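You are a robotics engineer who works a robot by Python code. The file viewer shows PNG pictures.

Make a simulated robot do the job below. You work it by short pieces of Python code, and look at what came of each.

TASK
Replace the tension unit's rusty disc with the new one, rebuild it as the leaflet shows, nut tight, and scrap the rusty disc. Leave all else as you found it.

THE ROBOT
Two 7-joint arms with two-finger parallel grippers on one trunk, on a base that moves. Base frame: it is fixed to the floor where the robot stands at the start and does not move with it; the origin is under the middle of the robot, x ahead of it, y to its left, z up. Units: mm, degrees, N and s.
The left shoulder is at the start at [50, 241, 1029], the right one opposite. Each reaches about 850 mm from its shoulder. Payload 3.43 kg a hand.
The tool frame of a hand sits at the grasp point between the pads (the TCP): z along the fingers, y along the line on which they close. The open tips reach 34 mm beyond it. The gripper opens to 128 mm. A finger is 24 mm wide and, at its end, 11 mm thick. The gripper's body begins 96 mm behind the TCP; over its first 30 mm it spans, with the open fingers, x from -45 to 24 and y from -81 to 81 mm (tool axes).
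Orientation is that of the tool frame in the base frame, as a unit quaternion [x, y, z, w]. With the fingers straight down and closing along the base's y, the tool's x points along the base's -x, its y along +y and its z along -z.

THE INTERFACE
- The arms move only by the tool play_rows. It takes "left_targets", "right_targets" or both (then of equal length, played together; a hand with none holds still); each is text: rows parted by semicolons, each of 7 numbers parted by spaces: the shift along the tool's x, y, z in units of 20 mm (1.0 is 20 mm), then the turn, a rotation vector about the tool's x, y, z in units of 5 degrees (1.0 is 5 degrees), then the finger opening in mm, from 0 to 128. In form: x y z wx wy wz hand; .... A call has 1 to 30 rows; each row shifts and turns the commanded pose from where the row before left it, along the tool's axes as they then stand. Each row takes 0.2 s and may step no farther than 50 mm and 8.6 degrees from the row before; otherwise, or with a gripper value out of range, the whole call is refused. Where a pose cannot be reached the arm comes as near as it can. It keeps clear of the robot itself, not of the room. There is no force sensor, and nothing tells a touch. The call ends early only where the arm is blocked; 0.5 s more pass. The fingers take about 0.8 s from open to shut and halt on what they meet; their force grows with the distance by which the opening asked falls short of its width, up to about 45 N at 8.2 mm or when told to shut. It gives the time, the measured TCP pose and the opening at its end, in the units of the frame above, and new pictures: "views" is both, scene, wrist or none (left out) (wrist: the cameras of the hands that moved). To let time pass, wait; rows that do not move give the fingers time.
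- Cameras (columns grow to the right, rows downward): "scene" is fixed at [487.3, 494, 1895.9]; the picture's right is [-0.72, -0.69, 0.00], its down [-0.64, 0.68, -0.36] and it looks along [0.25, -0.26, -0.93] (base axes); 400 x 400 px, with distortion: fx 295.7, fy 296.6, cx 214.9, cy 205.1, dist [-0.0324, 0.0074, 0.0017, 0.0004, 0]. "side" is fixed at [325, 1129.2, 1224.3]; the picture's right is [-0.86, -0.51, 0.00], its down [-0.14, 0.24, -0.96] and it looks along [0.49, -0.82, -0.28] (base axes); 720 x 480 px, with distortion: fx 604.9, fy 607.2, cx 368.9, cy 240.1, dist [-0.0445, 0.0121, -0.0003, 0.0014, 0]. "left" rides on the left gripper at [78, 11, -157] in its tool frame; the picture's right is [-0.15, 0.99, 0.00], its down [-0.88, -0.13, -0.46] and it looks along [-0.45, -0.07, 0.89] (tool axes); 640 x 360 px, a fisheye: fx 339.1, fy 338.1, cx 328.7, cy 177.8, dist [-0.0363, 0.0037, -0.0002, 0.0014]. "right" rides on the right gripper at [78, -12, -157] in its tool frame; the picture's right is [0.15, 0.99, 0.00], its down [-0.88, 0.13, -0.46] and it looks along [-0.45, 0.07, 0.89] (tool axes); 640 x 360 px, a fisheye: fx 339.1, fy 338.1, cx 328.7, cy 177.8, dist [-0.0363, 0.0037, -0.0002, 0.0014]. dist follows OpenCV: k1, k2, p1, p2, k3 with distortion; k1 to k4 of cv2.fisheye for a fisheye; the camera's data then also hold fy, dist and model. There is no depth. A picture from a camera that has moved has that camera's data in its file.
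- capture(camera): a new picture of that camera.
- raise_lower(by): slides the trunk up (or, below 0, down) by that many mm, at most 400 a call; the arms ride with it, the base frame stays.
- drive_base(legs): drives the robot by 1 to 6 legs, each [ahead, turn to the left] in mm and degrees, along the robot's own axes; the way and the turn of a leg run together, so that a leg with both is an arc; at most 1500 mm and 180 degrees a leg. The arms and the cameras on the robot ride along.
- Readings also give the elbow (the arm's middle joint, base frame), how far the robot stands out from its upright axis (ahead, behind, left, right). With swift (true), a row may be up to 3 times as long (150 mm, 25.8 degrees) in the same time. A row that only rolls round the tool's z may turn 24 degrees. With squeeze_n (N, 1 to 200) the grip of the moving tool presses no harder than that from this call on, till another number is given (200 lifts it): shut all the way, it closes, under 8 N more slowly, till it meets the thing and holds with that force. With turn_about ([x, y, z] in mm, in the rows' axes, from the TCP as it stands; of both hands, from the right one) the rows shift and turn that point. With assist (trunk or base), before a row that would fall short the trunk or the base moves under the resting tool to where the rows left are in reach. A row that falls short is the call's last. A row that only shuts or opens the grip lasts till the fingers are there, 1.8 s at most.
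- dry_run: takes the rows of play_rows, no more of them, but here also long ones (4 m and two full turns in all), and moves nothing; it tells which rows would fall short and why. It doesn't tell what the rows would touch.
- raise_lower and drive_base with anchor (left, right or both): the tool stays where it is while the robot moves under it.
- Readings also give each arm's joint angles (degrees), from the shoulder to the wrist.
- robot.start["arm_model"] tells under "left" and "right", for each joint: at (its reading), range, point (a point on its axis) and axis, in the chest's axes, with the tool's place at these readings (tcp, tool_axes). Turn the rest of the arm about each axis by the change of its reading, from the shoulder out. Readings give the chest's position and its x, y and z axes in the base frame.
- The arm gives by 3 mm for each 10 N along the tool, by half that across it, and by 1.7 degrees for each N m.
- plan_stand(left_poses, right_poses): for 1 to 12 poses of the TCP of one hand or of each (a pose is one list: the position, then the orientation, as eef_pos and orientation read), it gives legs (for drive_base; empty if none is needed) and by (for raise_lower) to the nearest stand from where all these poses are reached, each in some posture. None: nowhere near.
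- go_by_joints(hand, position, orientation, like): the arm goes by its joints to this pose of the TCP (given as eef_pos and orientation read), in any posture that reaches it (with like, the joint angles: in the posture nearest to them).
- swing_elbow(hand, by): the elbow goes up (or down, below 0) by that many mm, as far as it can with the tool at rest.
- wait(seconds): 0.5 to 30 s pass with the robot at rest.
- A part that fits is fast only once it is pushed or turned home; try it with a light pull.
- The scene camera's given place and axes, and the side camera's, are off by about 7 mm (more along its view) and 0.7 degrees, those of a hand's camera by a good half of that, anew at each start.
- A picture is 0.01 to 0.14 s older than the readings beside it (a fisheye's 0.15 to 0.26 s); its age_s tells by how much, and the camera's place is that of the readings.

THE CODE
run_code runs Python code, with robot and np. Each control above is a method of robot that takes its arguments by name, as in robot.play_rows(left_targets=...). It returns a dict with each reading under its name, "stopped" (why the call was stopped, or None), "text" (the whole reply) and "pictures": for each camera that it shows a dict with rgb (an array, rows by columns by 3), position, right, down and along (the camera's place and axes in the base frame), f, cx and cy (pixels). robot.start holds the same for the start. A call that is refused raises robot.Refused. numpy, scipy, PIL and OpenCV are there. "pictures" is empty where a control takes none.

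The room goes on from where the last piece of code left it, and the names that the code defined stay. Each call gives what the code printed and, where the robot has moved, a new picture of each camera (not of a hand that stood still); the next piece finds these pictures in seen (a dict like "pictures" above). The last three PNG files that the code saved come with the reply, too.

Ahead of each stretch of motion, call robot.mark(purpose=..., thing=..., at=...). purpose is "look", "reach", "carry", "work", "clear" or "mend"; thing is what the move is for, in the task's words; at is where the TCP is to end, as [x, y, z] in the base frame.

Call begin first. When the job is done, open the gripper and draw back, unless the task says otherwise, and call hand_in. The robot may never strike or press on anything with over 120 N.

Request:
begin()

```text
The code runs in /workdir/runs/start0.
t: 0.0
left_eef_pos: [440.9, 253.2, 1069.3]
left_orientation: [0.001, 1.0, 0.0, 0.0]
left_width: 128.1
left_joint angles: [131.8, 42.3, -100.0, 84.5, -60.5, 111.0, -135.1]
left_elbow: [233.4, 435.4, 1187.5]
right_eef_pos: [354.7, -113.4, 1034.2]
right_orientation: [0.0, 1.0, 0.001, -0.001]
right_width: 128.1
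right_joint angles: [119.6, 31.8, -79.2, 103.5, -57.9, 108.0, -100.6]
right_elbow: [287.0, -388.6, 1165.6]
trunk travel left (down, up): [-200.0, 201.0]
robot x, y, heading: [1.0, 0.2, 0.0]
stands out: [489.0, 280.0, 503.0, 450.0]
chest position: [0.4, -0.4, 1028.4]
chest axes: [[1.0, 0.0, 0.0], [0.0, 1.0, 0.0], [0.0, 0.0, 1.0]]
at 0 s; pictures: scene, right, left, side
```

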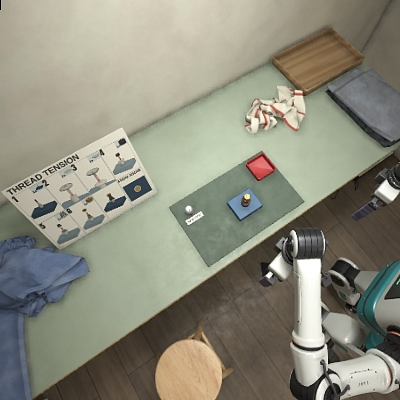

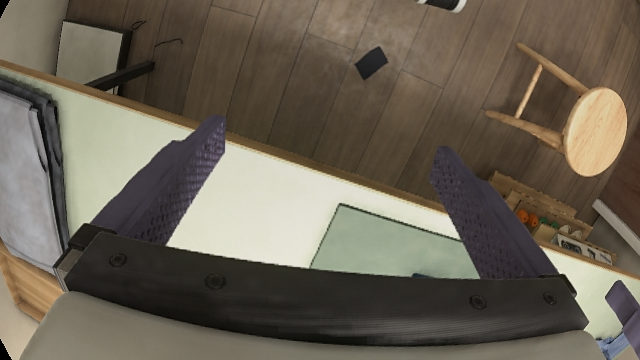

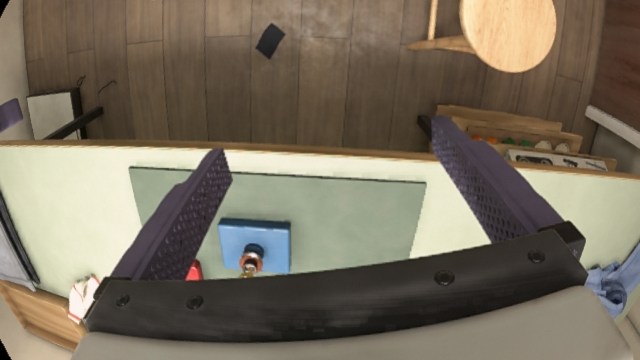

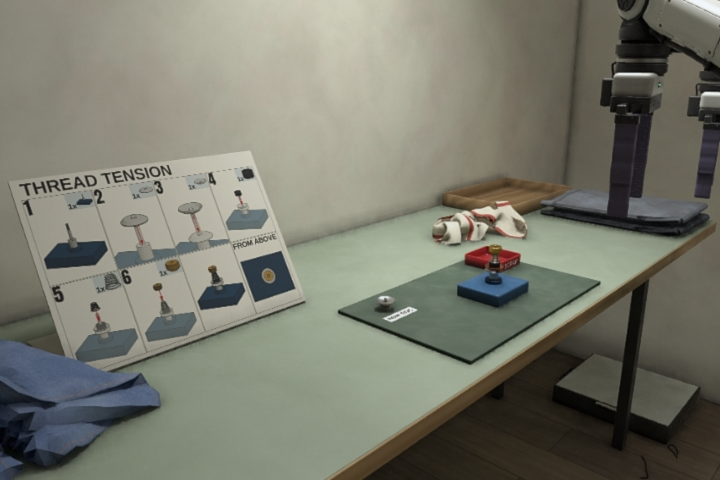

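```python
from PIL import Image
import cv2, os
print(os.getcwd())
print(robot.start.keys())
P=robot.start['pictures']
for k,v in P.items(): print(k,{a:b for a,b in v.items() if a!='rgb'})
def crop(img,box,s,name):
    im=Image.fromarray(img).crop(box); im=im.resize((im.width*s,im.height*s),Image.LANCZOS); im.save(name)
crop(P['side']['rgb'],(0,140,320,380),4,'a.png')
crop(P['side']['rgb'],(340,220,560,340),6,'b.png')
crop(P['scene']['rgb'],(160,140,320,280),7,'c.png')
print(robot.start['arm_model'])
```

```text
/workdir/runs/start0
dict_keys(['stopped', 'text', 't', 'left_eef_pos', 'left_orientation', 'left_width', 'left_joint angles', 'left_elbow', 'right_eef_pos', 'right_orientation', 'right_width', 'right_joint angles', 'right_elbow', 'trunk travel left (down, up)', 'robot x, y, heading', 'stands out', 'chest position', 'chest axes', 'pictures', 'arm_model'])
scene {'position': array([ 487.3,  494. , 1895.9]), 'right': array([-0.7242, -0.6896,  0.    ]), 'down': array([-0.6442,  0.6765, -0.3569]), 'along': array([ 0.2461, -0.2585, -0.9341]), 'f': 295.7, 'cx': 214.9, 'cy': 205.1, 'fy': 296.6, 'dist': array([-0.0324,  0.0074,  0.0017,  0.0004,  0.    ]), 'model': 'radial', 'age_s': 0.034}
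right {'position': array([ 277.1, -125.2, 1190. ]), 'right': array([-1.464e-01,  9.893e-01,  1.000e-04]), 'down': array([0.8803, 0.1302, 0.4562]), 'along': array([ 0.4513,  0.067 , -0.8899]), 'f': 339.1, 'cx': 328.7, 'cy': 177.8, 'fy': 338.1, 'dist': array([-0.0363,  0.0037, -0.0002,  0.0014]), 'model': 'fisheye', 'age_s': 0.212}
left {'position': array([ 363.8,  264.2, 1225.6]), 'right': array([ 0.1459,  0.9893, -0.001 ]), 'down': array([ 0.8808, -0.1293,  0.4555]), 'along': array([ 0.4505, -0.0673, -0.8903]), 'f': 339.1, 'cx': 328.7, 'cy': 177.8, 'fy': 338.1, 'dist': array([-0.0363,  0.0037, -0.0002,  0.0014]), 'model': 'fisheye', 'age_s': 0.202}
side {'position': array([ 325. , 1129.2, 1224.3]), 'right': array([-0.8584, -0.513 ,  0.    ]), 'down': array([-0.1434,  0.24  , -0.9601]), 'along': array([ 0.4925, -0.8242, -0.2796]), 'f': 604.9, 'cx': 368.9, 'cy': 240.1, 'fy': 607.2, 'dist': array([-0.0445,  0.0121, -0.0003,  0.0014,  0.    ]), 'model': 'radial', 'age_s': 0.04}
{'left': {'at': [131.8, 42.35, -100.04, 84.48, -60.48, 110.99, -135.05], 'range': [[-66.0, 170.0], [-23.0, 147.0], [-147.0, 147.0], [2.0, 144.0], [-164.0, 164.0], [-115.0, 115.0], [-172.0, 172.0]], 'point': [[50.0, 176.7, 0.0], [50.0, 241.1, 0.0], [101.2, 303.8, 45.8], [233.0, 435.4, 159.0], [306.2, 386.9, 202.5], [441.0, 252.4, 275.6], [441.1, 252.4, 220.6]], 'axis': [[0.0, -1.0, 0.0], [-0.6666, 0.0, 0.7455], [-0.5509, -0.6736, -0.4926], [0.5688, 0.1288, -0.8123], [-0.6608, 0.6596, -0.3581], [0.7064, 0.7079, 0.0003], [-0.0002, -0.0002, 1.0]], 'slides': [False, False, False, False, False, False, False], 'tcp': [441.1, 252.4, 39.6], 'tool_axes': [[-1.0, -0.0001, -0.0002], [-0.0001, 1.0, 0.0002], [0.0002, 0.0002, -1.0]]}, 'right': {'at': [119.57, 31.78, -79.16, 103.47, -57.88, 108.04, -100.6], 'range':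 [[-66.0, 170.0], [-23.0, 147.0], [-147.0, 147.0], [2.0, 144.0], [-164.0, 164.0], [-115.0, 115.0], [-172.0, 172.0]], 'point': [[50.0, -176.8, 0.0], [50.0, -241.2, 0.0], [118.8, -290.1, 39.0], [286.3, -387.7, 138.4], [319.2, -304.4, 178.2], [354.9, -113.7, 241.4], [354.9, -113.7, 186.4]], 'axis': [[0.0, -1.0, 0.0], [0.4934, 0.0, -0.8698], [0.7393, -0.5267, 0.4195], [-0.5708, -0.1599, 0.8054], [0.1751, 0.9346, 0.3096], [-0.9829, 0.1842, 0.0], [-0.0001, -0.0001, -1.0]], 'slides': [False, False, False, False, False, False, False], 'tcp': [354.9, -113.7, 5.4], 'tool_axes': [[-1.0, 0.0002, 0.0001], [0.0002, 1.0, -0.0001], [-0.0001, -0.0001, -1.0]]}}
at 0 s; pictures: a.png, b.png, c.png
```

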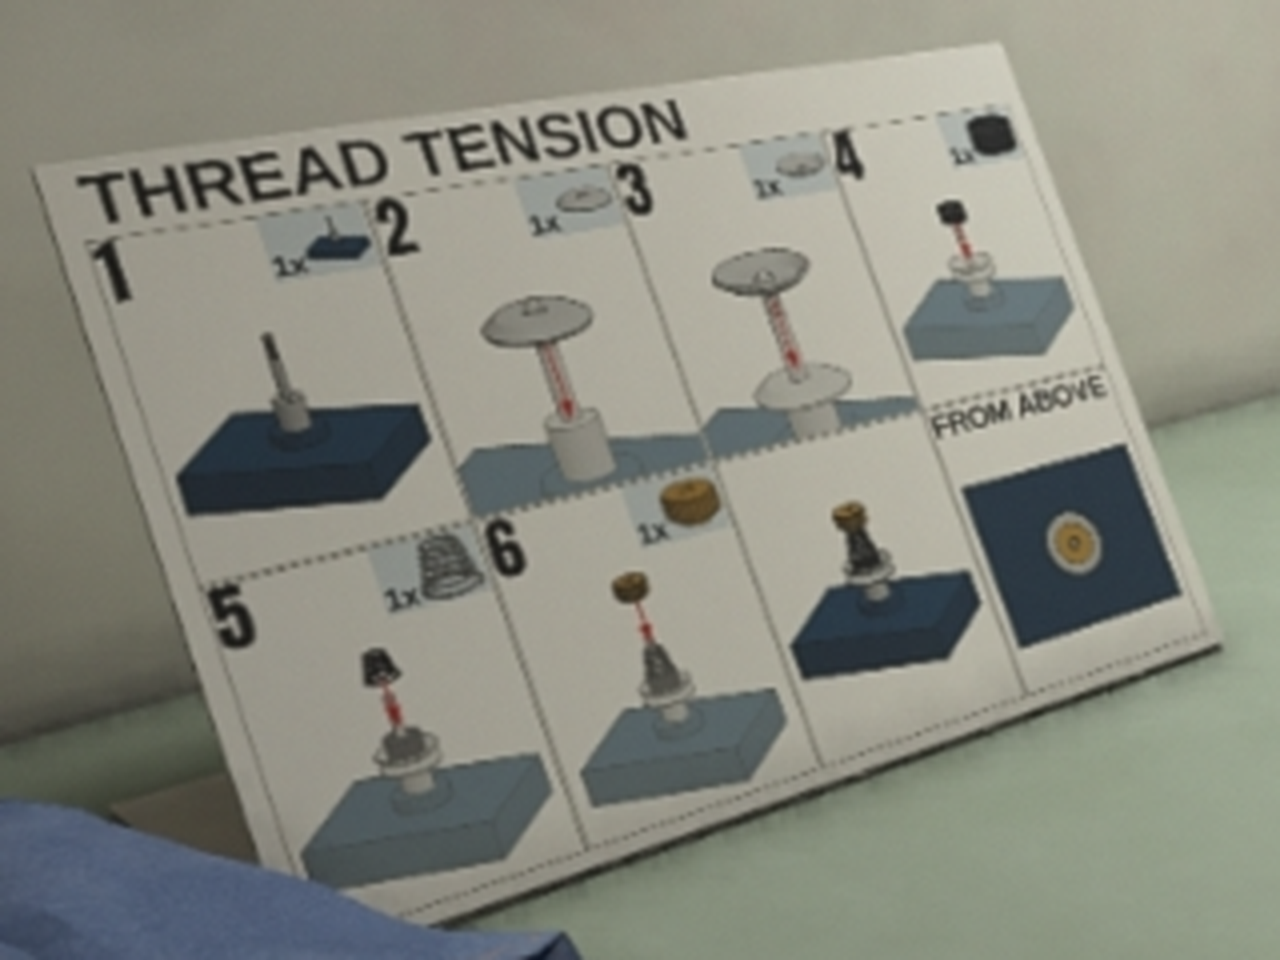

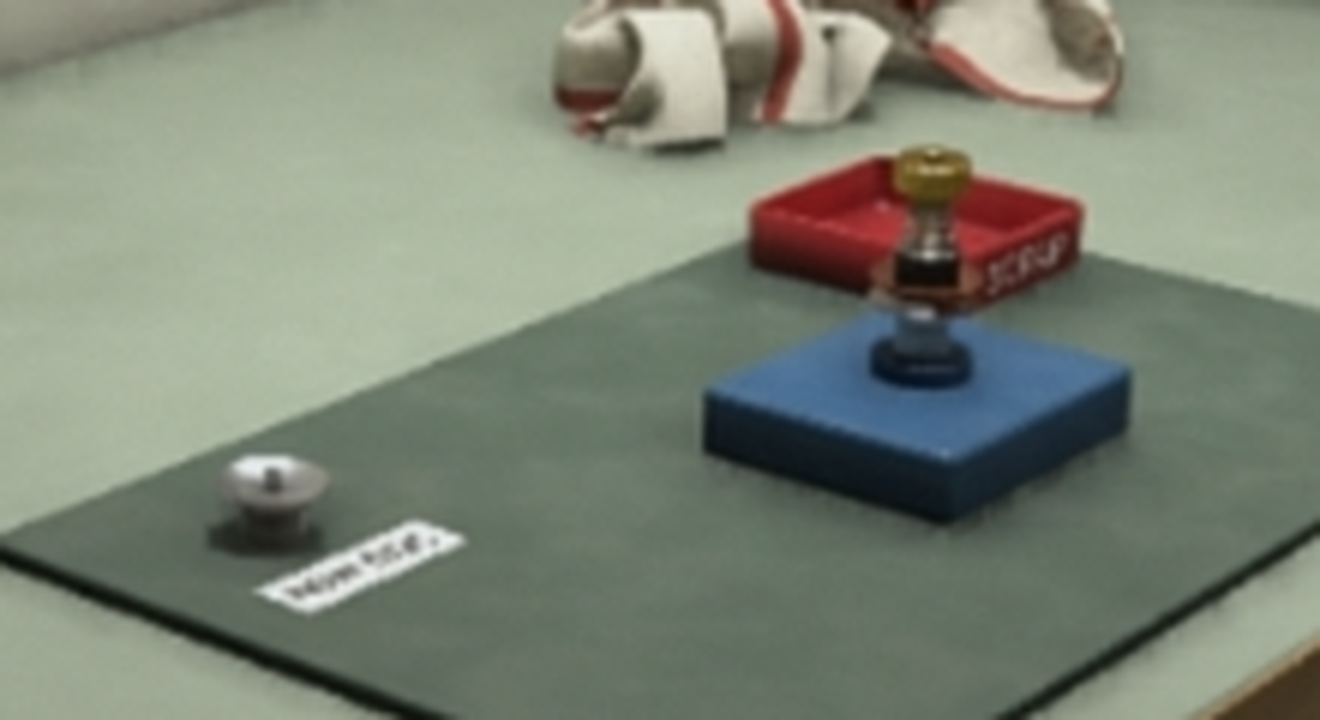

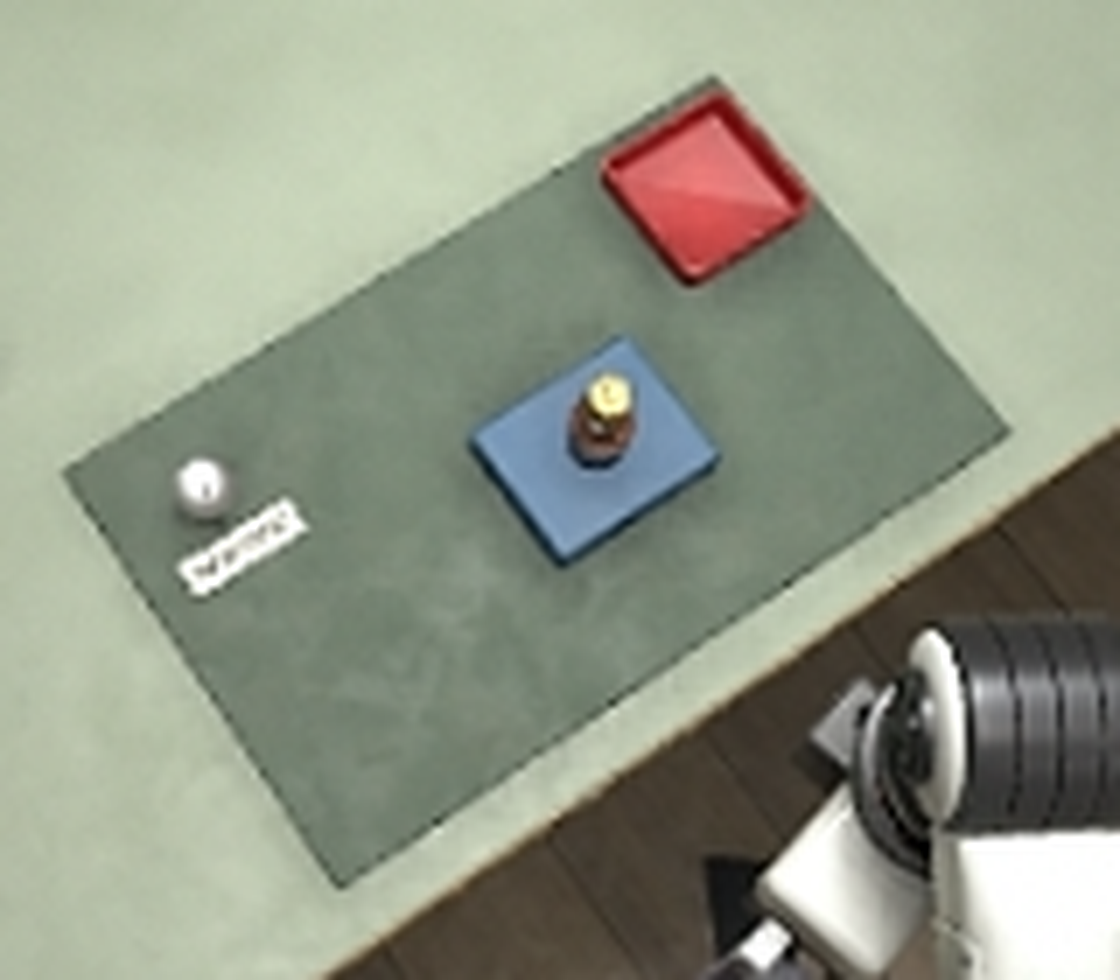

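```python
from scipy.spatial.transform import Rotation as Rot
def Kof(c): return np.array([[c['f'],0,c['cx']],[0,c.get('fy',c['f']),c['cy']],[0,0,1]])
def Rof(c):
    R=np.array([c['right'],c['down'],c['along']],float)
    U,_,V=np.linalg.svd(R); return U@V
def ray(c,uv):
    p=np.array(uv,float).reshape(1,1,2)
    if c['model']=='fisheye': n=cv2.fisheye.undistortPoints(p,Kof(c),np.array(c['dist']))
    else: n=cv2.undistortPoints(p,Kof(c),np.array(c['dist']))
    d=Rof(c).T@np.array([n[0,0,0],n[0,0,1],1]); return np.array(c['position'],float),d/np.linalg.norm(d)
def proj(c,X):
    X=np.array(X,float).reshape(-1,3); Y=(X-c['position'])@Rof(c).T
    if c['model']=='fisheye': u,_=cv2.fisheye.projectPoints(Y.reshape(-1,1,3),np.zeros(3),np.zeros(3),Kof(c),np.array(c['dist']))
    else: u,_=cv2.projectPoints(Y.reshape(-1,1,3),np.zeros(3),np.zeros(3),Kof(c),np.array(c['dist']))
    return u.reshape(-1,2)
def onz(c,uv,z):
    o,d=ray(c,uv); return o+d*(z-o[2])/d[2]
def tri(obs):
    A=np.zeros((3,3));b=np.zeros(3);rs=[]
    for c,uv in obs:
        o,d=ray(c,uv);M=np.eye(3)-np.outer(d,d);A+=M;b+=M@o;rs.append((o,M))
    X=np.linalg.solve(A,b); return X.round(1),[round(float(np.linalg.norm(M@(X-o))),1) for o,M in rs]
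def un(box,s,uv): return (box[0]+(uv[0]+.5)/s-.5, box[1]+(uv[1]+.5)/s-.5)
S=lambda uv:(P['side'],un((340,220),6,uv)); C=lambda uv:(P['scene'],un((160,140),7,uv))
print('nut top',tri([S((932,158)),C((609,393))]))
print('new',tri([S((272,478)),C((203,487))]))
print('base corners',tri([S((704,392)),C((471,440))]),tri([S((948,461)),C((563,560))]),tri([S((1130,368)),C((719,453))]))
print('mat',tri([S((0,541)),C((64,471))]),tri([(P['side'],(470,361)),C((340,886))]),tri([(P['side'],(600,281)),C((1011,431))]))
print('tray',tri([S((752,210)),C((603,166))]),tri([S((1083,207)),C((808,203))]))
crop(P['left']['rgb'],(180,190,340,300),8,'a.png')
crop(P['side']['rgb'],(470,235,520,295),18,'b.png')
crop(P['side']['rgb'],(100,170,230,280),10,'c.png')
```

```text
nut top (array([678.6, 112.3, 908. ]), [11.3, 11.3])
new (array([816.4, 276.9, 834. ]), [12.8, 12.8])
base corners (array([729.8, 158.5, 838. ]), [10.8, 10.8]) (array([646.9, 175.2, 837.6]), [11.1, 11.1]) (array([625.4,  70.3, 837.1]), [11.8, 11.8])
mat (array([884.4, 319.1, 815.5]), [13.8, 13.8]) (array([615.8, 379.5, 813.6]), [11.7, 11.7]) (array([518.1, -62. , 814.5]), [11.3, 11.3])
tray (array([788.3, -19.1, 838.4]), [12.3, 12.3]) (array([687.9, -82.2, 837.9]), [11.6, 11.6])
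at 0 s; pictures: a.png, b.png, c.png
```

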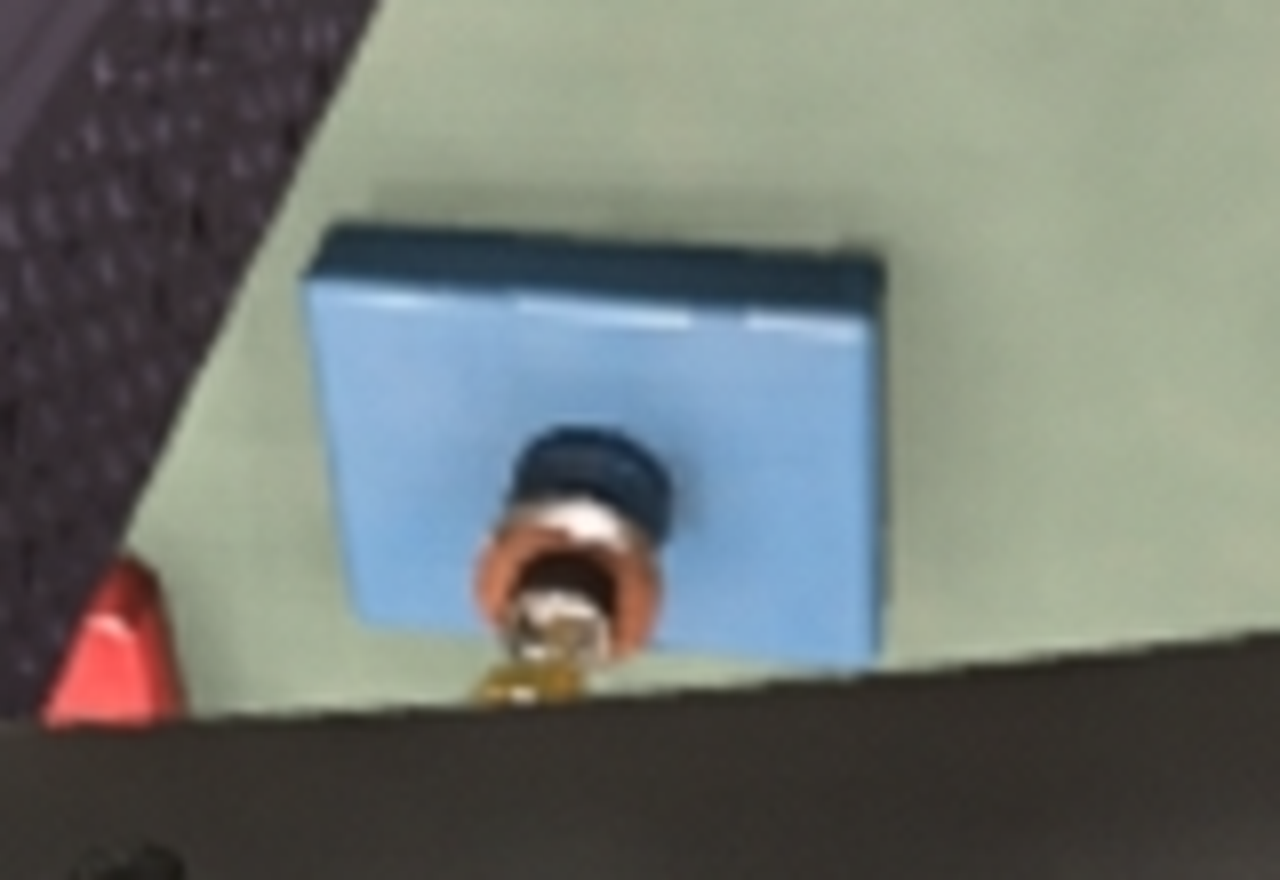

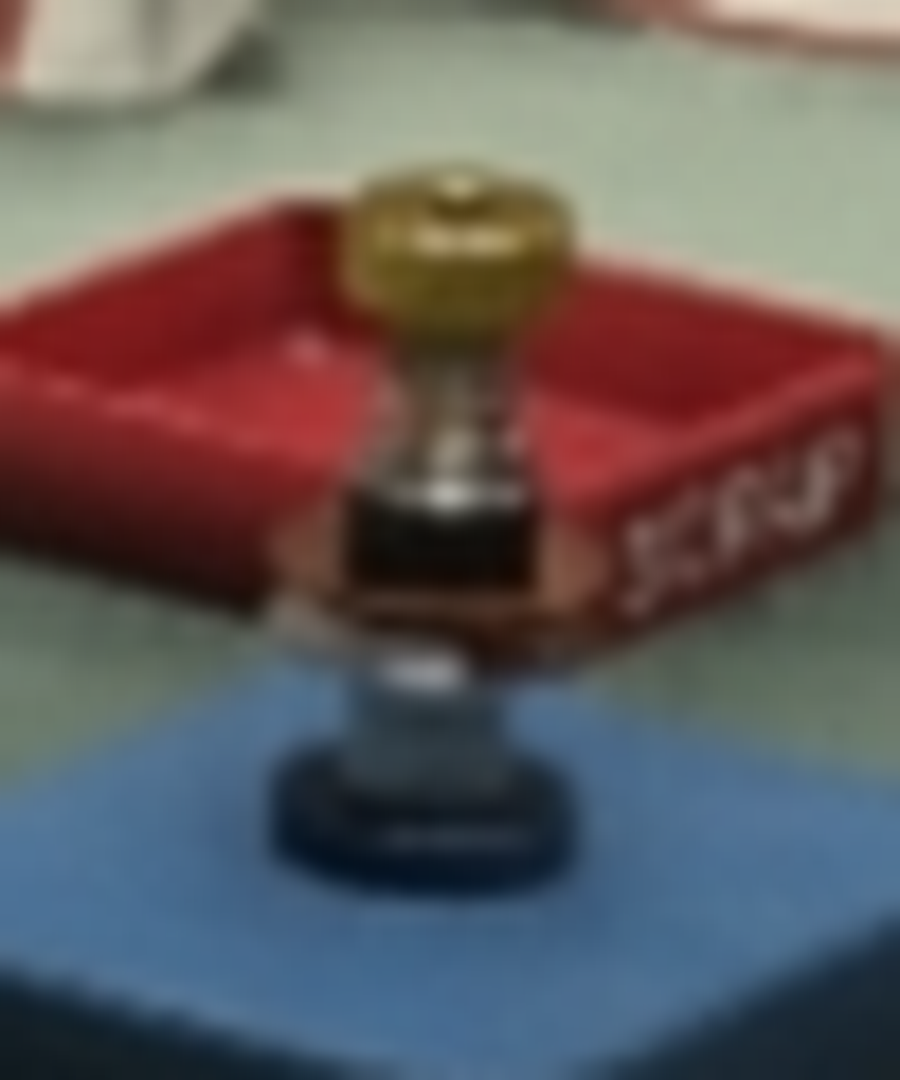

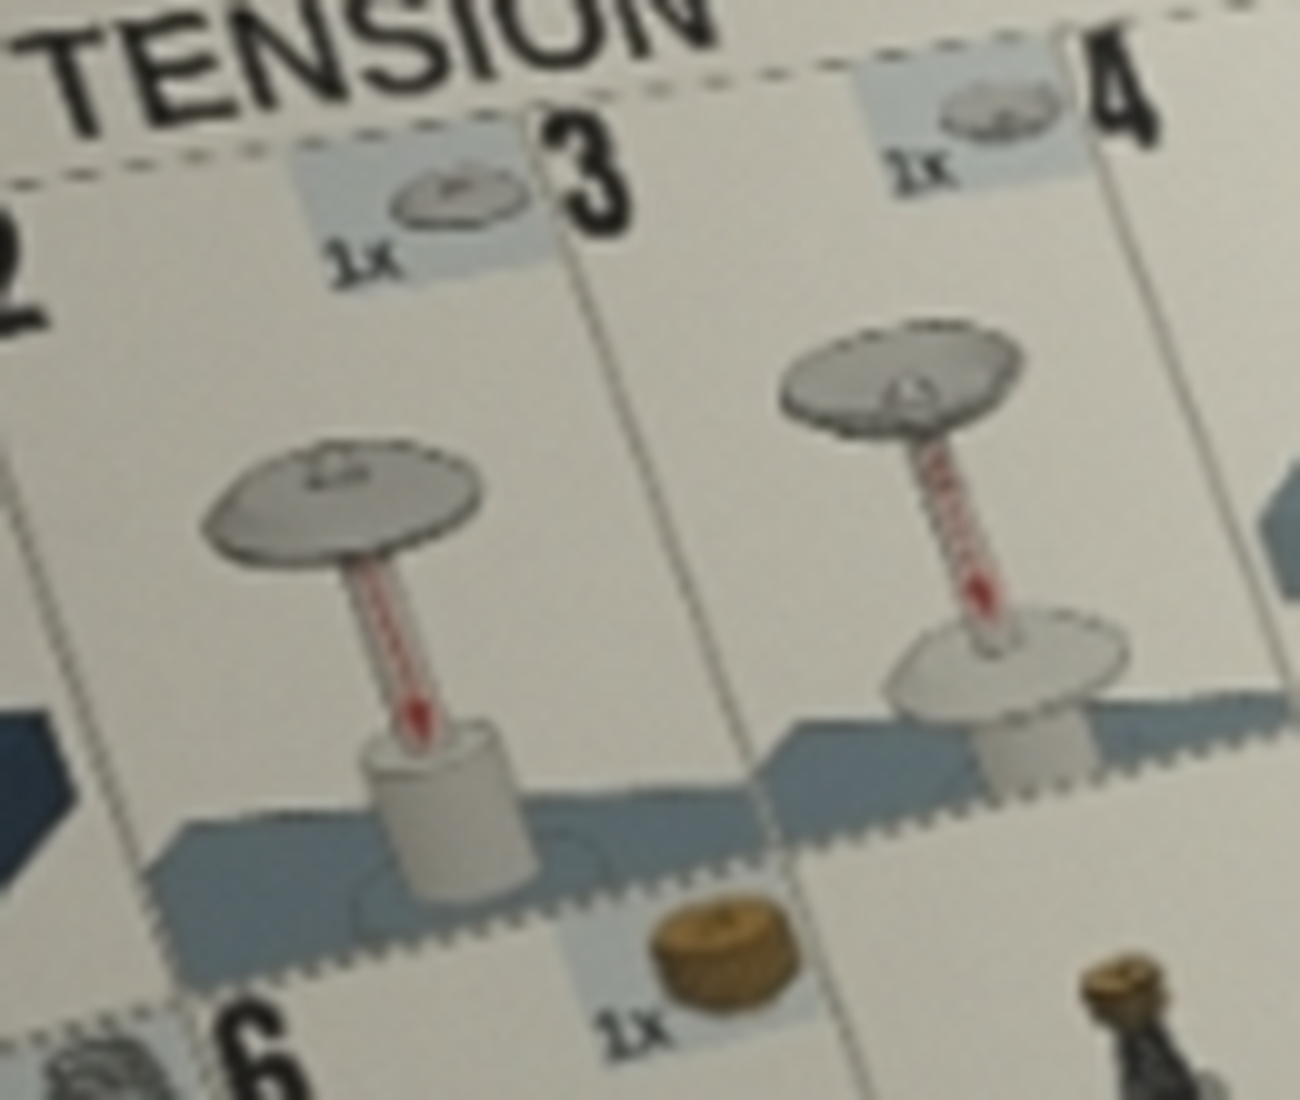

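```python
L=lambda uv:(P['left'],un((180,190),8,uv))
print('base corners L/scene/side')
for l,c,s in [((305,275),(719,453),(1130,368)),((875,315),(563,560),(948,461)),((878,668),(471,440),(704,392))]:
    print(tri([L(l),C(c)]),tri([L(l),S(s)]),tri([L(l),C(c),S(s)]))
print('mat corner',tri([(P['left'],(130,167)),(P['right'],(339,204))]),tri([(P['left'],(130,167)),(P['right'],(339,204)),C((1011,431)),(P['side'],(600,281))]))
print('patch',tri([(P['left'],(270,41)),(P['right'],(371,63))]),onz(P['left'],(270,41),0))
print('stool',tri([(P['right'],(596,131)),(P['scene'],(189,371))]))
print('crate',onz(P['left'],(437,107),0),onz(P['left'],(437,107),200))
print('leg',onz(P['side'],(618,447),0),onz(P['left'],(100,110),0))
print('edge',[onz(P['left'],u,810).round() for u in [(10,143),(300,148),(420,154),(620,172)]])
crop(P['right']['rgb'],(320,0,480,100),7,'a.png')
crop(P['scene']['rgb'],(240,160,400,400),5,'b.png')
crop(P['side']['rgb'],(365,285,425,330),18,'c.png')
q=[0,1,0,0]
print(robot.plan_stand(left_poses=[[680,112,935]+q,[816,277,860]+q,[738,-50,870]+q,[680,250,850]+q,[680,112,1000]+q])['text'])
```

```text
base corners L/scene/side
(array([642.4,  46.7, 789.4]), [7.1, 7.1]) (array([614.7,  62. , 834.2]), [0.9, 0.9]) (array([623.6,  63.3, 831. ]), [7.9, 15.9, 8.8])
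(array([666.4, 158.9, 787.1]), [4.0, 4.0]) (array([637. , 166.2, 833.7]), [1.4, 1.4]) (array([645.7, 168.6, 830.6]), [7.8, 15.1, 8.7])
(array([749.9, 144. , 800.1]), [5.5, 5.5]) (array([722. , 148.1, 833.6]), [0.7, 0.7]) (array([730.2, 151.1, 831.1]), [6.8, 14.4, 8.7])
mat corner (array([512.4, -76.7, 801.7]), [1.0, 1.0]) (array([515.6, -73.7, 804.5]), [3.5, 5.9, 16.2, 9.6])
patch (array([408.6,  44.4,   3.4]), [1.3, 1.3]) [407.54719662  44.06123382   0.        ]
stool (array([401.4, 737.6, 410.7]), [17.3, 17.3])
crate [740.38696516 629.54961523   0.        ] [678.93347867 569.92989995 200.        ]
leg [ 497.51104008 -785.74125529    0.        ] [ 498.7028143  -788.01871692    0.        ]
edge [array([ 405., -382.,  810.]), array([525., 202., 810.]), array([556., 362., 810.]), array([643., 788., 810.])]
legs: [[300.0, 0.0]]
by: 0.0
at 0 s; pictures: scene, side, a.png, b.png, c.png
```

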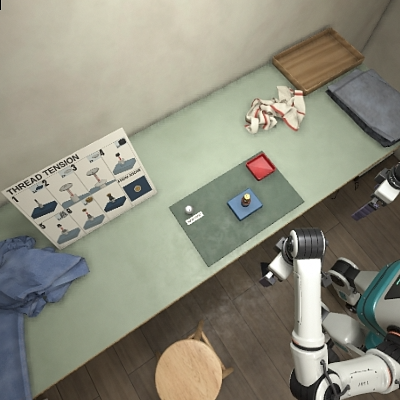

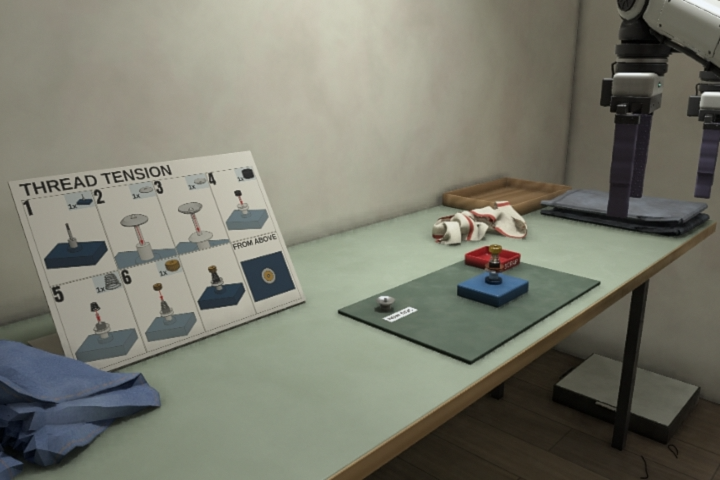

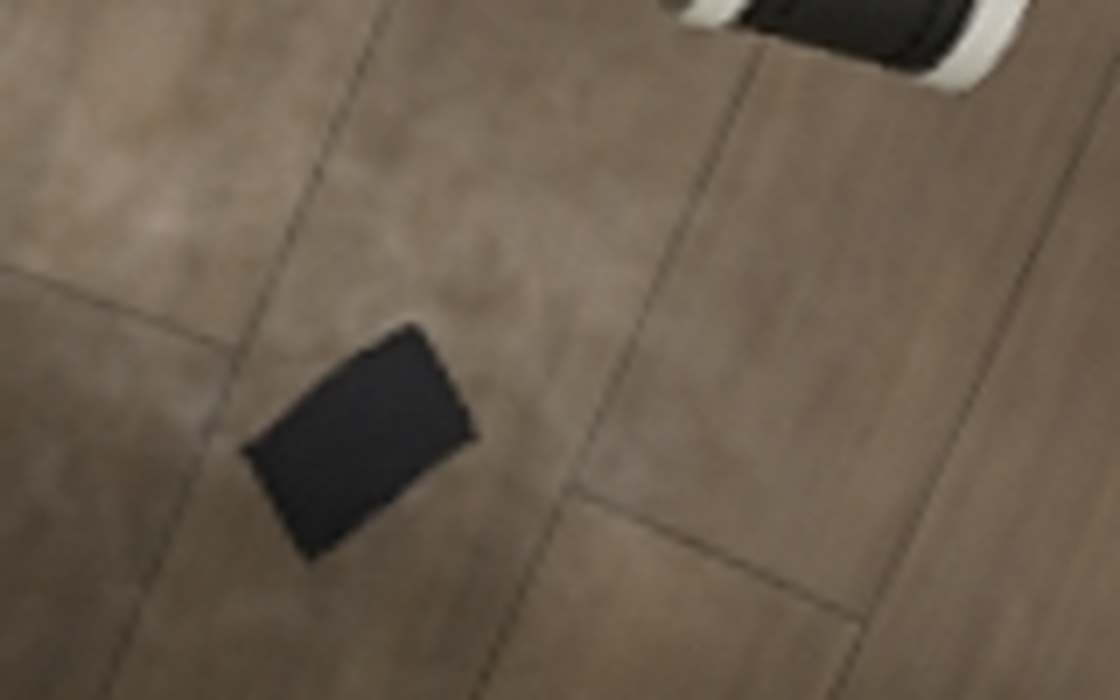

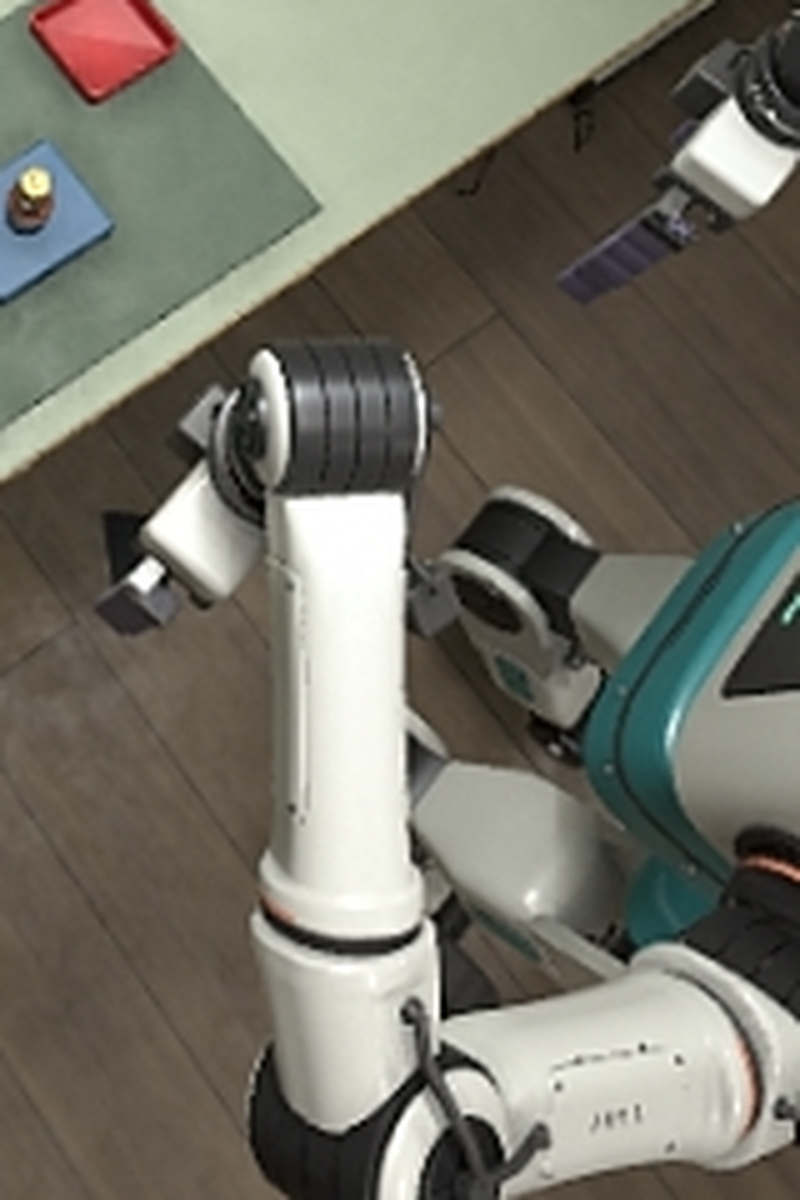

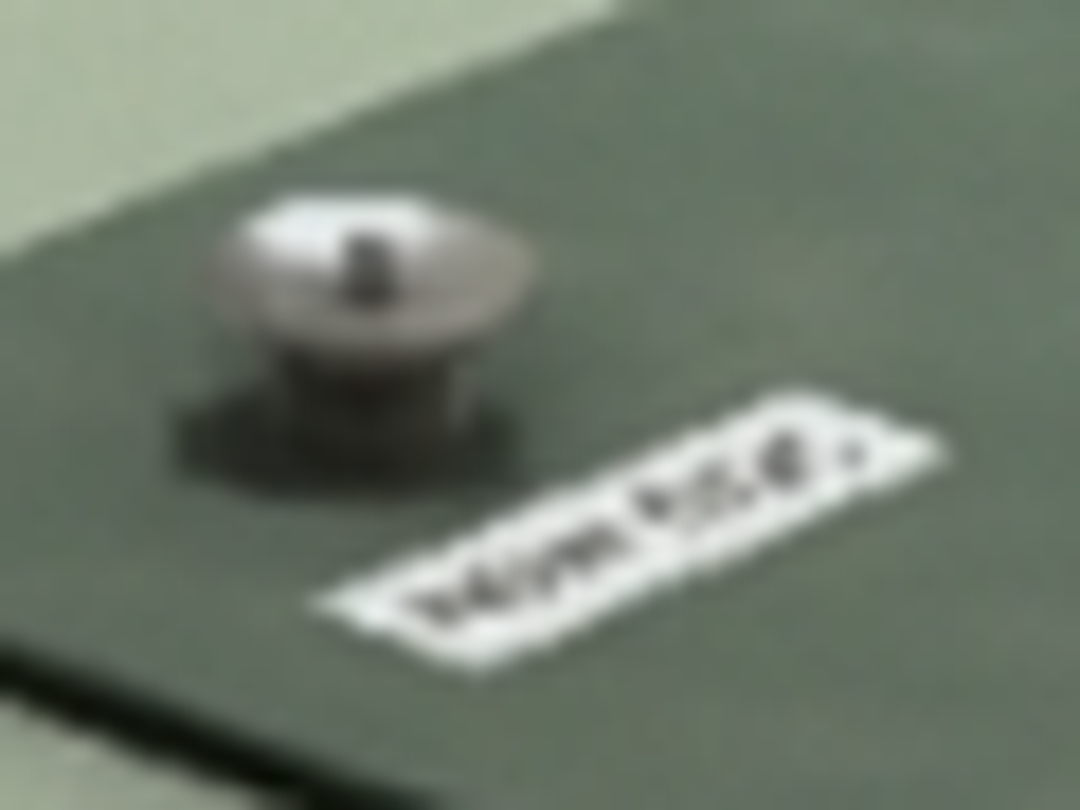

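```python
from scipy.optimize import least_squares
AM=robot.start['arm_model']
def fk(q,h='left'):
    m=AM[h]; R=np.eye(3); t=np.zeros(3); pts=[]
    for i in range(7):
        a=np.array(m['axis'][i]); a=a/np.linalg.norm(a); p=np.array(m['point'][i])
        pts.append(R@p+t)
        Ri=Rot.from_rotvec(a*np.radians(q[i]-m['at'][i])).as_matrix()
        t=R@(p-Ri@p)+t; R=R@Ri
    return R@np.array(m['tcp'])+t, R@np.array(m['tool_axes']).T, pts
def Rz(yaw): return (Rot.from_euler('z',yaw,degrees=True)*Rot.from_quat([0,1,0,0])).as_matrix()
def ik(p,R,chest,q0,h='left'):
    rg=np.array(AM[h]['range'])
    def f(q):
        a,b,_=fk(q,h); return np.r_[a+chest-p,Rot.from_matrix(b@R.T).as_rotvec()*300,(q-q0)*0.01]
    r=least_squares(f,np.clip(q0,rg[:,0]+1,rg[:,1]-1),bounds=(rg[:,0],rg[:,1])); return r.x.round(0),round(np.linalg.norm(r.fun[:6]),1)
q0=np.array(AM['left']['at'])
for dx,dz in [(220,0),(260,0),(230,80)]:
    print(dx,dz)
    for p in [(668,105,935),(668,105,1000),(806,270,860),(728,-55,860),(690,250,845)]:
        print(p,ik(np.array(p),Rz(0),np.array([dx,0,1028.4+dz]),q0))
print('chest front',onz(P['scene'],(357,303),1000),onz(P['scene'],(357,303),900))
print('knee',tri([(P['scene'],(334,265)),(P['right'],(440,5))]))
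```

```text
220 0
(668, 105, 935) (array([ 119.,   27., -102.,   94.,  -64.,   90., -116.]), np.float64(0.0))
(668, 105, 1000) (array([ 125.,   25., -100.,   87.,  -59.,   97., -119.]), np.float64(0.0))
(806, 270, 860) (array([ 107.,   33., -108.,   63.,  -73.,   88., -152.]), np.float64(0.0))
(728, -55, 860) (array([ 107.,   -4., -104.,   59.,  -68.,   85., -119.]), np.float64(0.0))
(690, 250, 845) (array([ 112.,   48., -110.,  100.,  -76.,   85., -132.]), np.float64(0.0))
260 0
(668, 105, 935) (array([ 121.,   30., -102.,  104.,  -63.,   89., -110.]), np.float64(0.0))
(668, 105, 1000) (array([ 127.,   29.,  -99.,   97.,  -57.,   95., -113.]), np.float64(0.0))
(806, 270, 860) (array([ 109.,   40., -109.,   77.,  -74.,   87., -145.]), np.float64(0.0))
(728, -55, 860) (array([ 109.,   -1., -104.,   72.,  -68.,   83., -111.]), np.float64(0.0))
(690, 250, 845) (array([ 114.,   53., -110.,  110.,  -77.,   85., -127.]), np.float64(0.0))
230 80
(668, 105, 935) (array([ 112.,   29., -106.,  102.,  -72.,   82., -111.]), np.float64(0.0))
(668, 105, 1000) (array([ 118.,   29., -103.,   98.,  -65.,   88., -114.]), np.float64(0.0))
(806, 270, 860) (array([ 100.,   35., -111.,   68.,  -77.,   79., -149.]), np.float64(0.0))
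(728, -55, 860) (array([  99.,   -3., -108.,   65.,  -73.,   78., -115.]), np.float64(0.0))
(690, 250, 845) (array([ 104.,   49., -113.,  103.,  -84.,   76., -129.]), np.float64(0.0))
chest front [ 215.81476372  180.96679023 1000.        ] [185.51169013 146.02614844 900.        ]
knee (array([250.9,  23. , 710.1]), [26.8, 26.8])
at 0 s; pictures: none, as the robot has not moved
```

```python
LOG=[]
def rd(r):
    global ST
    ST=r
    print('t',r['t'],'stop',r['stopped'],'L',r['left_eef_pos'],r['left_orientation'],'w',r['left_width'],'q',r['left_joint angles'],'chest',r['chest position'])
robot.mark(purpose='reach',thing="tension unit's nut",at=[666,253,1069])
r=robot.drive_base(legs=[[225,0]]); print(r['text']); rd(r)
```

```text
t: 2.0
left_eef_pos: [665.6, 251.6, 1068.1]
left_orientation: [0.001, 1.0, 0.0, 0.0]
left_width: 128.1
left_joint angles: [131.8, 42.3, -100.0, 84.5, -60.5, 111.0, -135.0]
left_elbow: [454.6, 438.5, 1186.6]
right_eef_pos: [579.4, -113.6, 1034.2]
right_orientation: [0.0, 1.0, 0.001, -0.001]
right_width: 128.1
right_joint angles: [119.6, 31.8, -79.2, 103.5, -57.9, 108.0, -100.6]
right_elbow: [509.6, -388.0, 1167.6]
trunk travel left (down, up): [-200.0, 201.0]
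robot x, y, heading: [224.2, -0.8, -0.1]
stands out: [489.0, 280.0, 503.0, 450.0]
chest position: [224.2, 0.9, 1030.4]
chest axes: [[1.0, 0.0, -0.0002], [0.0, 1.0, 0.0], [0.0002, 0.0, 1.0]]
t 2.0 stop None L [665.6, 251.6, 1068.1] [0.001, 1.0, 0.0, 0.0] w 128.1 q [131.8, 42.3, -100.0, 84.5, -60.5, 111.0, -135.0] chest [224.2, 0.9, 1030.4]
at 2 s; pictures: scene, right, left, side
```

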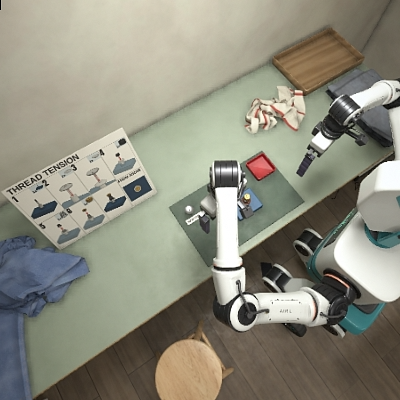

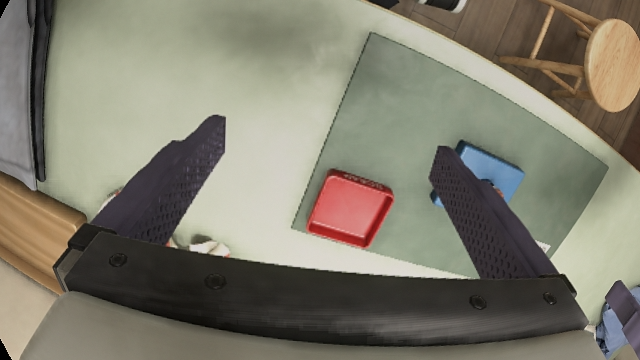

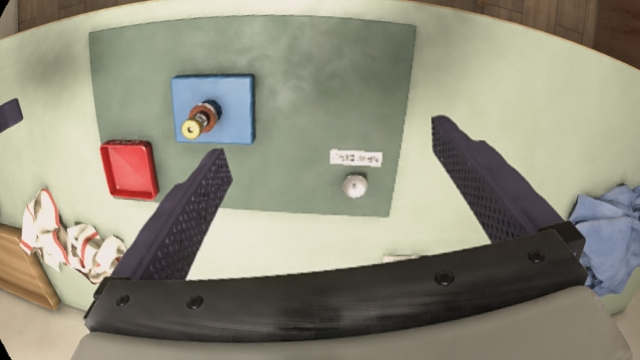

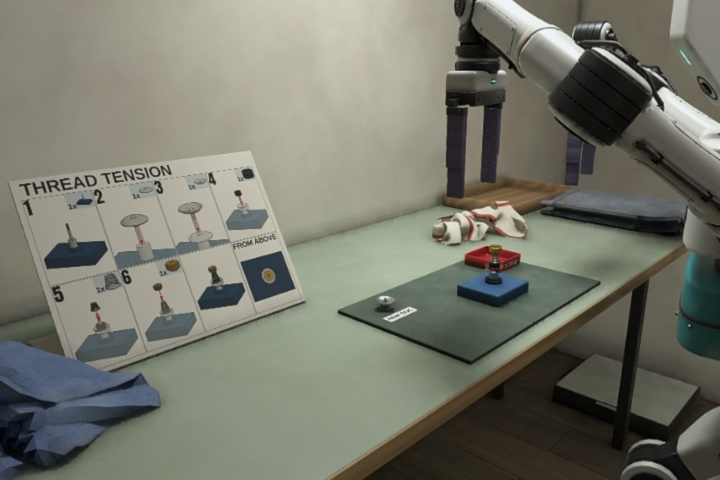

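```python
V1=dict(seen)
for k in V1: print(k,V1[k]['position'],V1[k]['along'])
crop(V1['left']['rgb'],(160,60,270,160),10,'a.png')
crop(V1['left']['rgb'],(320,140,400,210),12,'b.png')
crop(V1['right']['rgb'],(280,130,540,260),5,'c.png')
```

```text
scene [ 487.3  494.  1895.9] [ 0.2461 -0.2585 -0.9341]
right [ 501.6 -125.4 1189.4] [ 0.4499  0.068  -0.8905]
left [ 588.7  264.7 1226.4] [ 0.451  -0.066  -0.8901]
side [ 325.  1129.2 1224.3] [ 0.4925 -0.8242 -0.2796]
at 2 s; pictures: a.png, b.png, c.png
```

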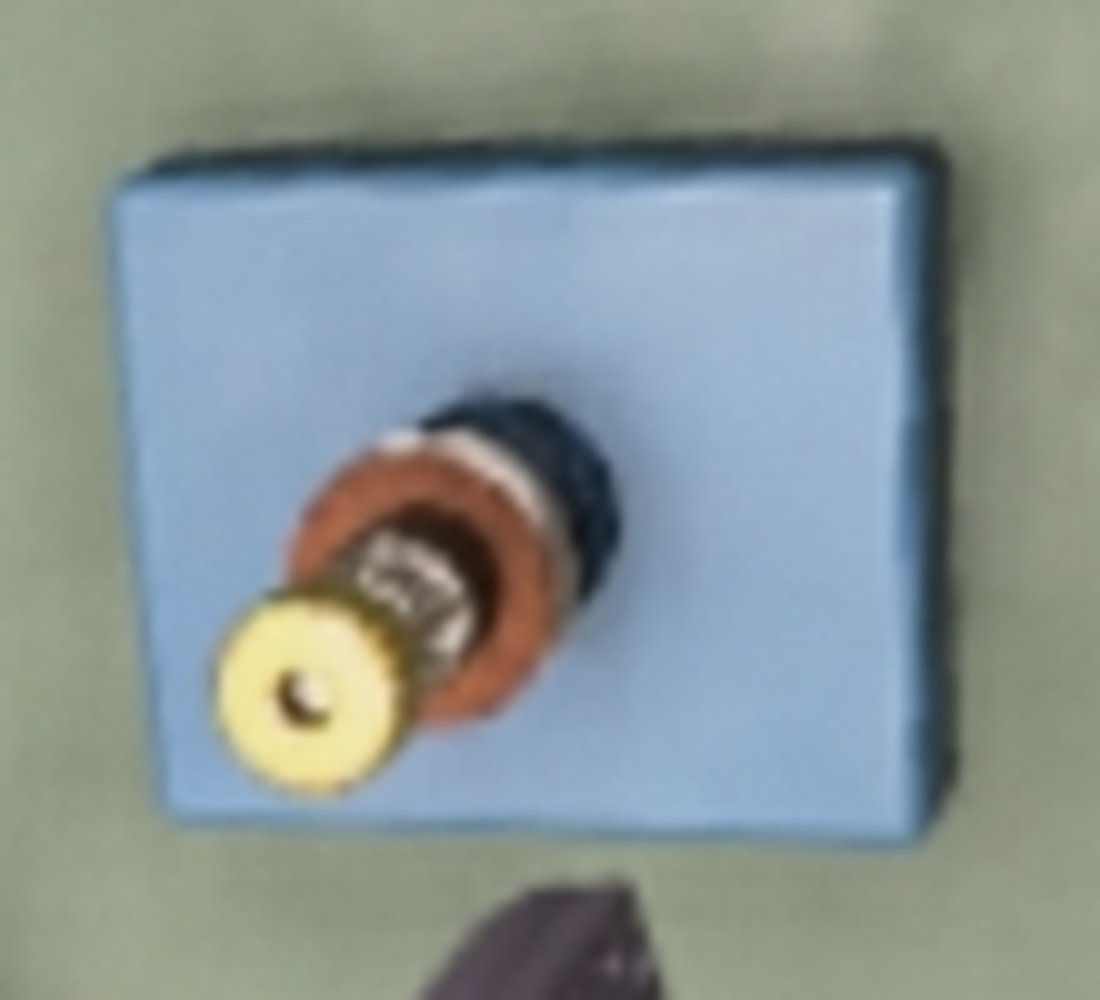

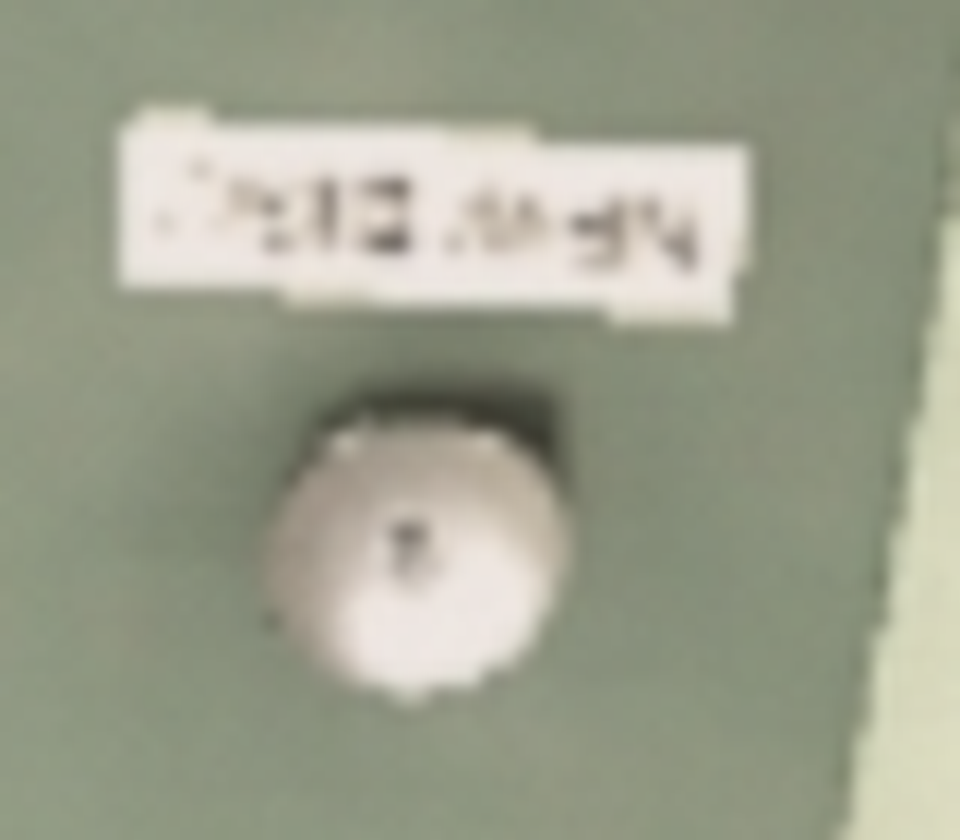

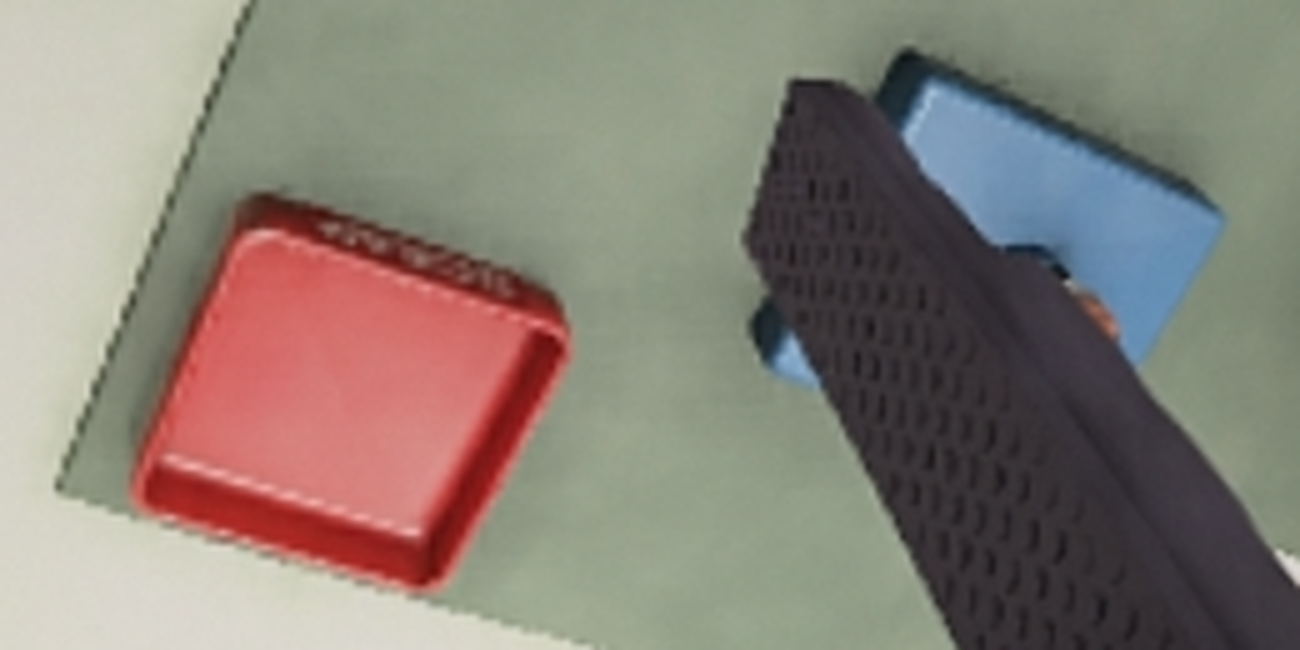

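```python
L1=lambda uv:(V1['left'],un((160,60),10,uv)); L1b=lambda uv:(V1['left'],un((320,140),12,uv)); R1=lambda uv:(V1['right'],un((280,130),5,uv))
S2=lambda uv:(P['side'],un((470,235),18,uv))
print('corner nr',tri([L((305,275)),L1((110,185))]),tri([L1((110,185)),S((1130,368))]),tri([L1((110,185)),R1((925,75))]))
print('corner nl',tri([L((875,315)),L1((920,165))]),tri([L1((920,165)),S((948,461))]),tri([L1((920,165)),R1((1225,215))]))
print('corner fl',tri([L((878,668)),L1((922,845))]),tri([L1((922,845)),S((704,392))]))
print('corner fr',tri([L((355,625)),L1((165,825))]))
print('nut top',tri([L1((308,697)),S2((458,205))]))
print('rusty rim',tri([L1((422,588)),S2((440,555))]),tri([L1((422,588)),L((568,588))]))
print('new',tri([L1b((415,555)),(P['side'],un((365,285),18,(370,272)))]))
print('tray',onz(*R1((238,222)),832),onz(*R1((570,335)),832),onz(*R1((440,595)),832),onz(*R1((130,500)),832))
def toolR(r,h='left'): return Rot.from_quat(r[h+'_orientation']).as_matrix()
Rt=toolR(ST); pt=np.array(ST['left_eef_pos'])
c=V1['left']
print('cam in tool',Rt.T@(c['position']-pt), Rof(c)@Rt)
im=Image.fromarray(c['rgb']).resize((1920,1080),Image.LANCZOS); a=np.array(im)
for sy in(-1,1):
  for sx in(-1,1):
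    for dy in (0,11):
        u=proj(c,pt+Rt@np.array([12*sx,(64+dy)*sy,34]))[0]; cv2.circle(a,tuple(((u+.5)*3-.5).round().astype(int)),3,(255,0,0),-1)
Image.fromarray(a[250:750,500:1500]).save('a.png')
```

```text
corner nr (array([619.1,  57.1, 826.1]), [0.8, 0.8]) (array([617.4,  59.7, 833.6]), [1.2, 1.2]) (array([616.9,  58.1, 828.5]), [2.1, 2.1])
corner nl (array([641.2, 163.8, 825.2]), [0.4, 0.4]) (array([639.3, 165.4, 834.1]), [0.8, 0.8]) (array([639. , 164.5, 827.8]), [1.9, 1.9])
corner fl (array([728.2, 145. , 826. ]), [0.9, 0.9]) (array([724.5, 146.1, 833.4]), [1.2, 1.2])
corner fr (array([706.3,  38.1, 826.3]), [0.3, 0.3])
nut top (array([670.8, 104.4, 905.7]), [1.4, 1.4])
rusty rim (array([670.4, 104.2, 868.3]), [1.4, 1.4]) (array([674.3, 100.4, 856.9]), [0.9, 0.9])
new (array([807.2, 267.1, 828.6]), [0.0, 0.0])
tray [ 677.43609965 -100.60142424  832.        ] [696.1996382  -14.82138114 832.        ] [781.42438334 -29.83934845 832.        ] [ 761.52135191 -116.55828536  832.        ]
cam in tool [  76.92604617   12.94617395 -158.3       ] [[-0.14602764  0.98927908 -0.0016821 ]
 [-0.88043412 -0.13073601 -0.45578928]
 [-0.45112271 -0.06507686  0.89008612]]
at 2 s; pictures: a.png
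```

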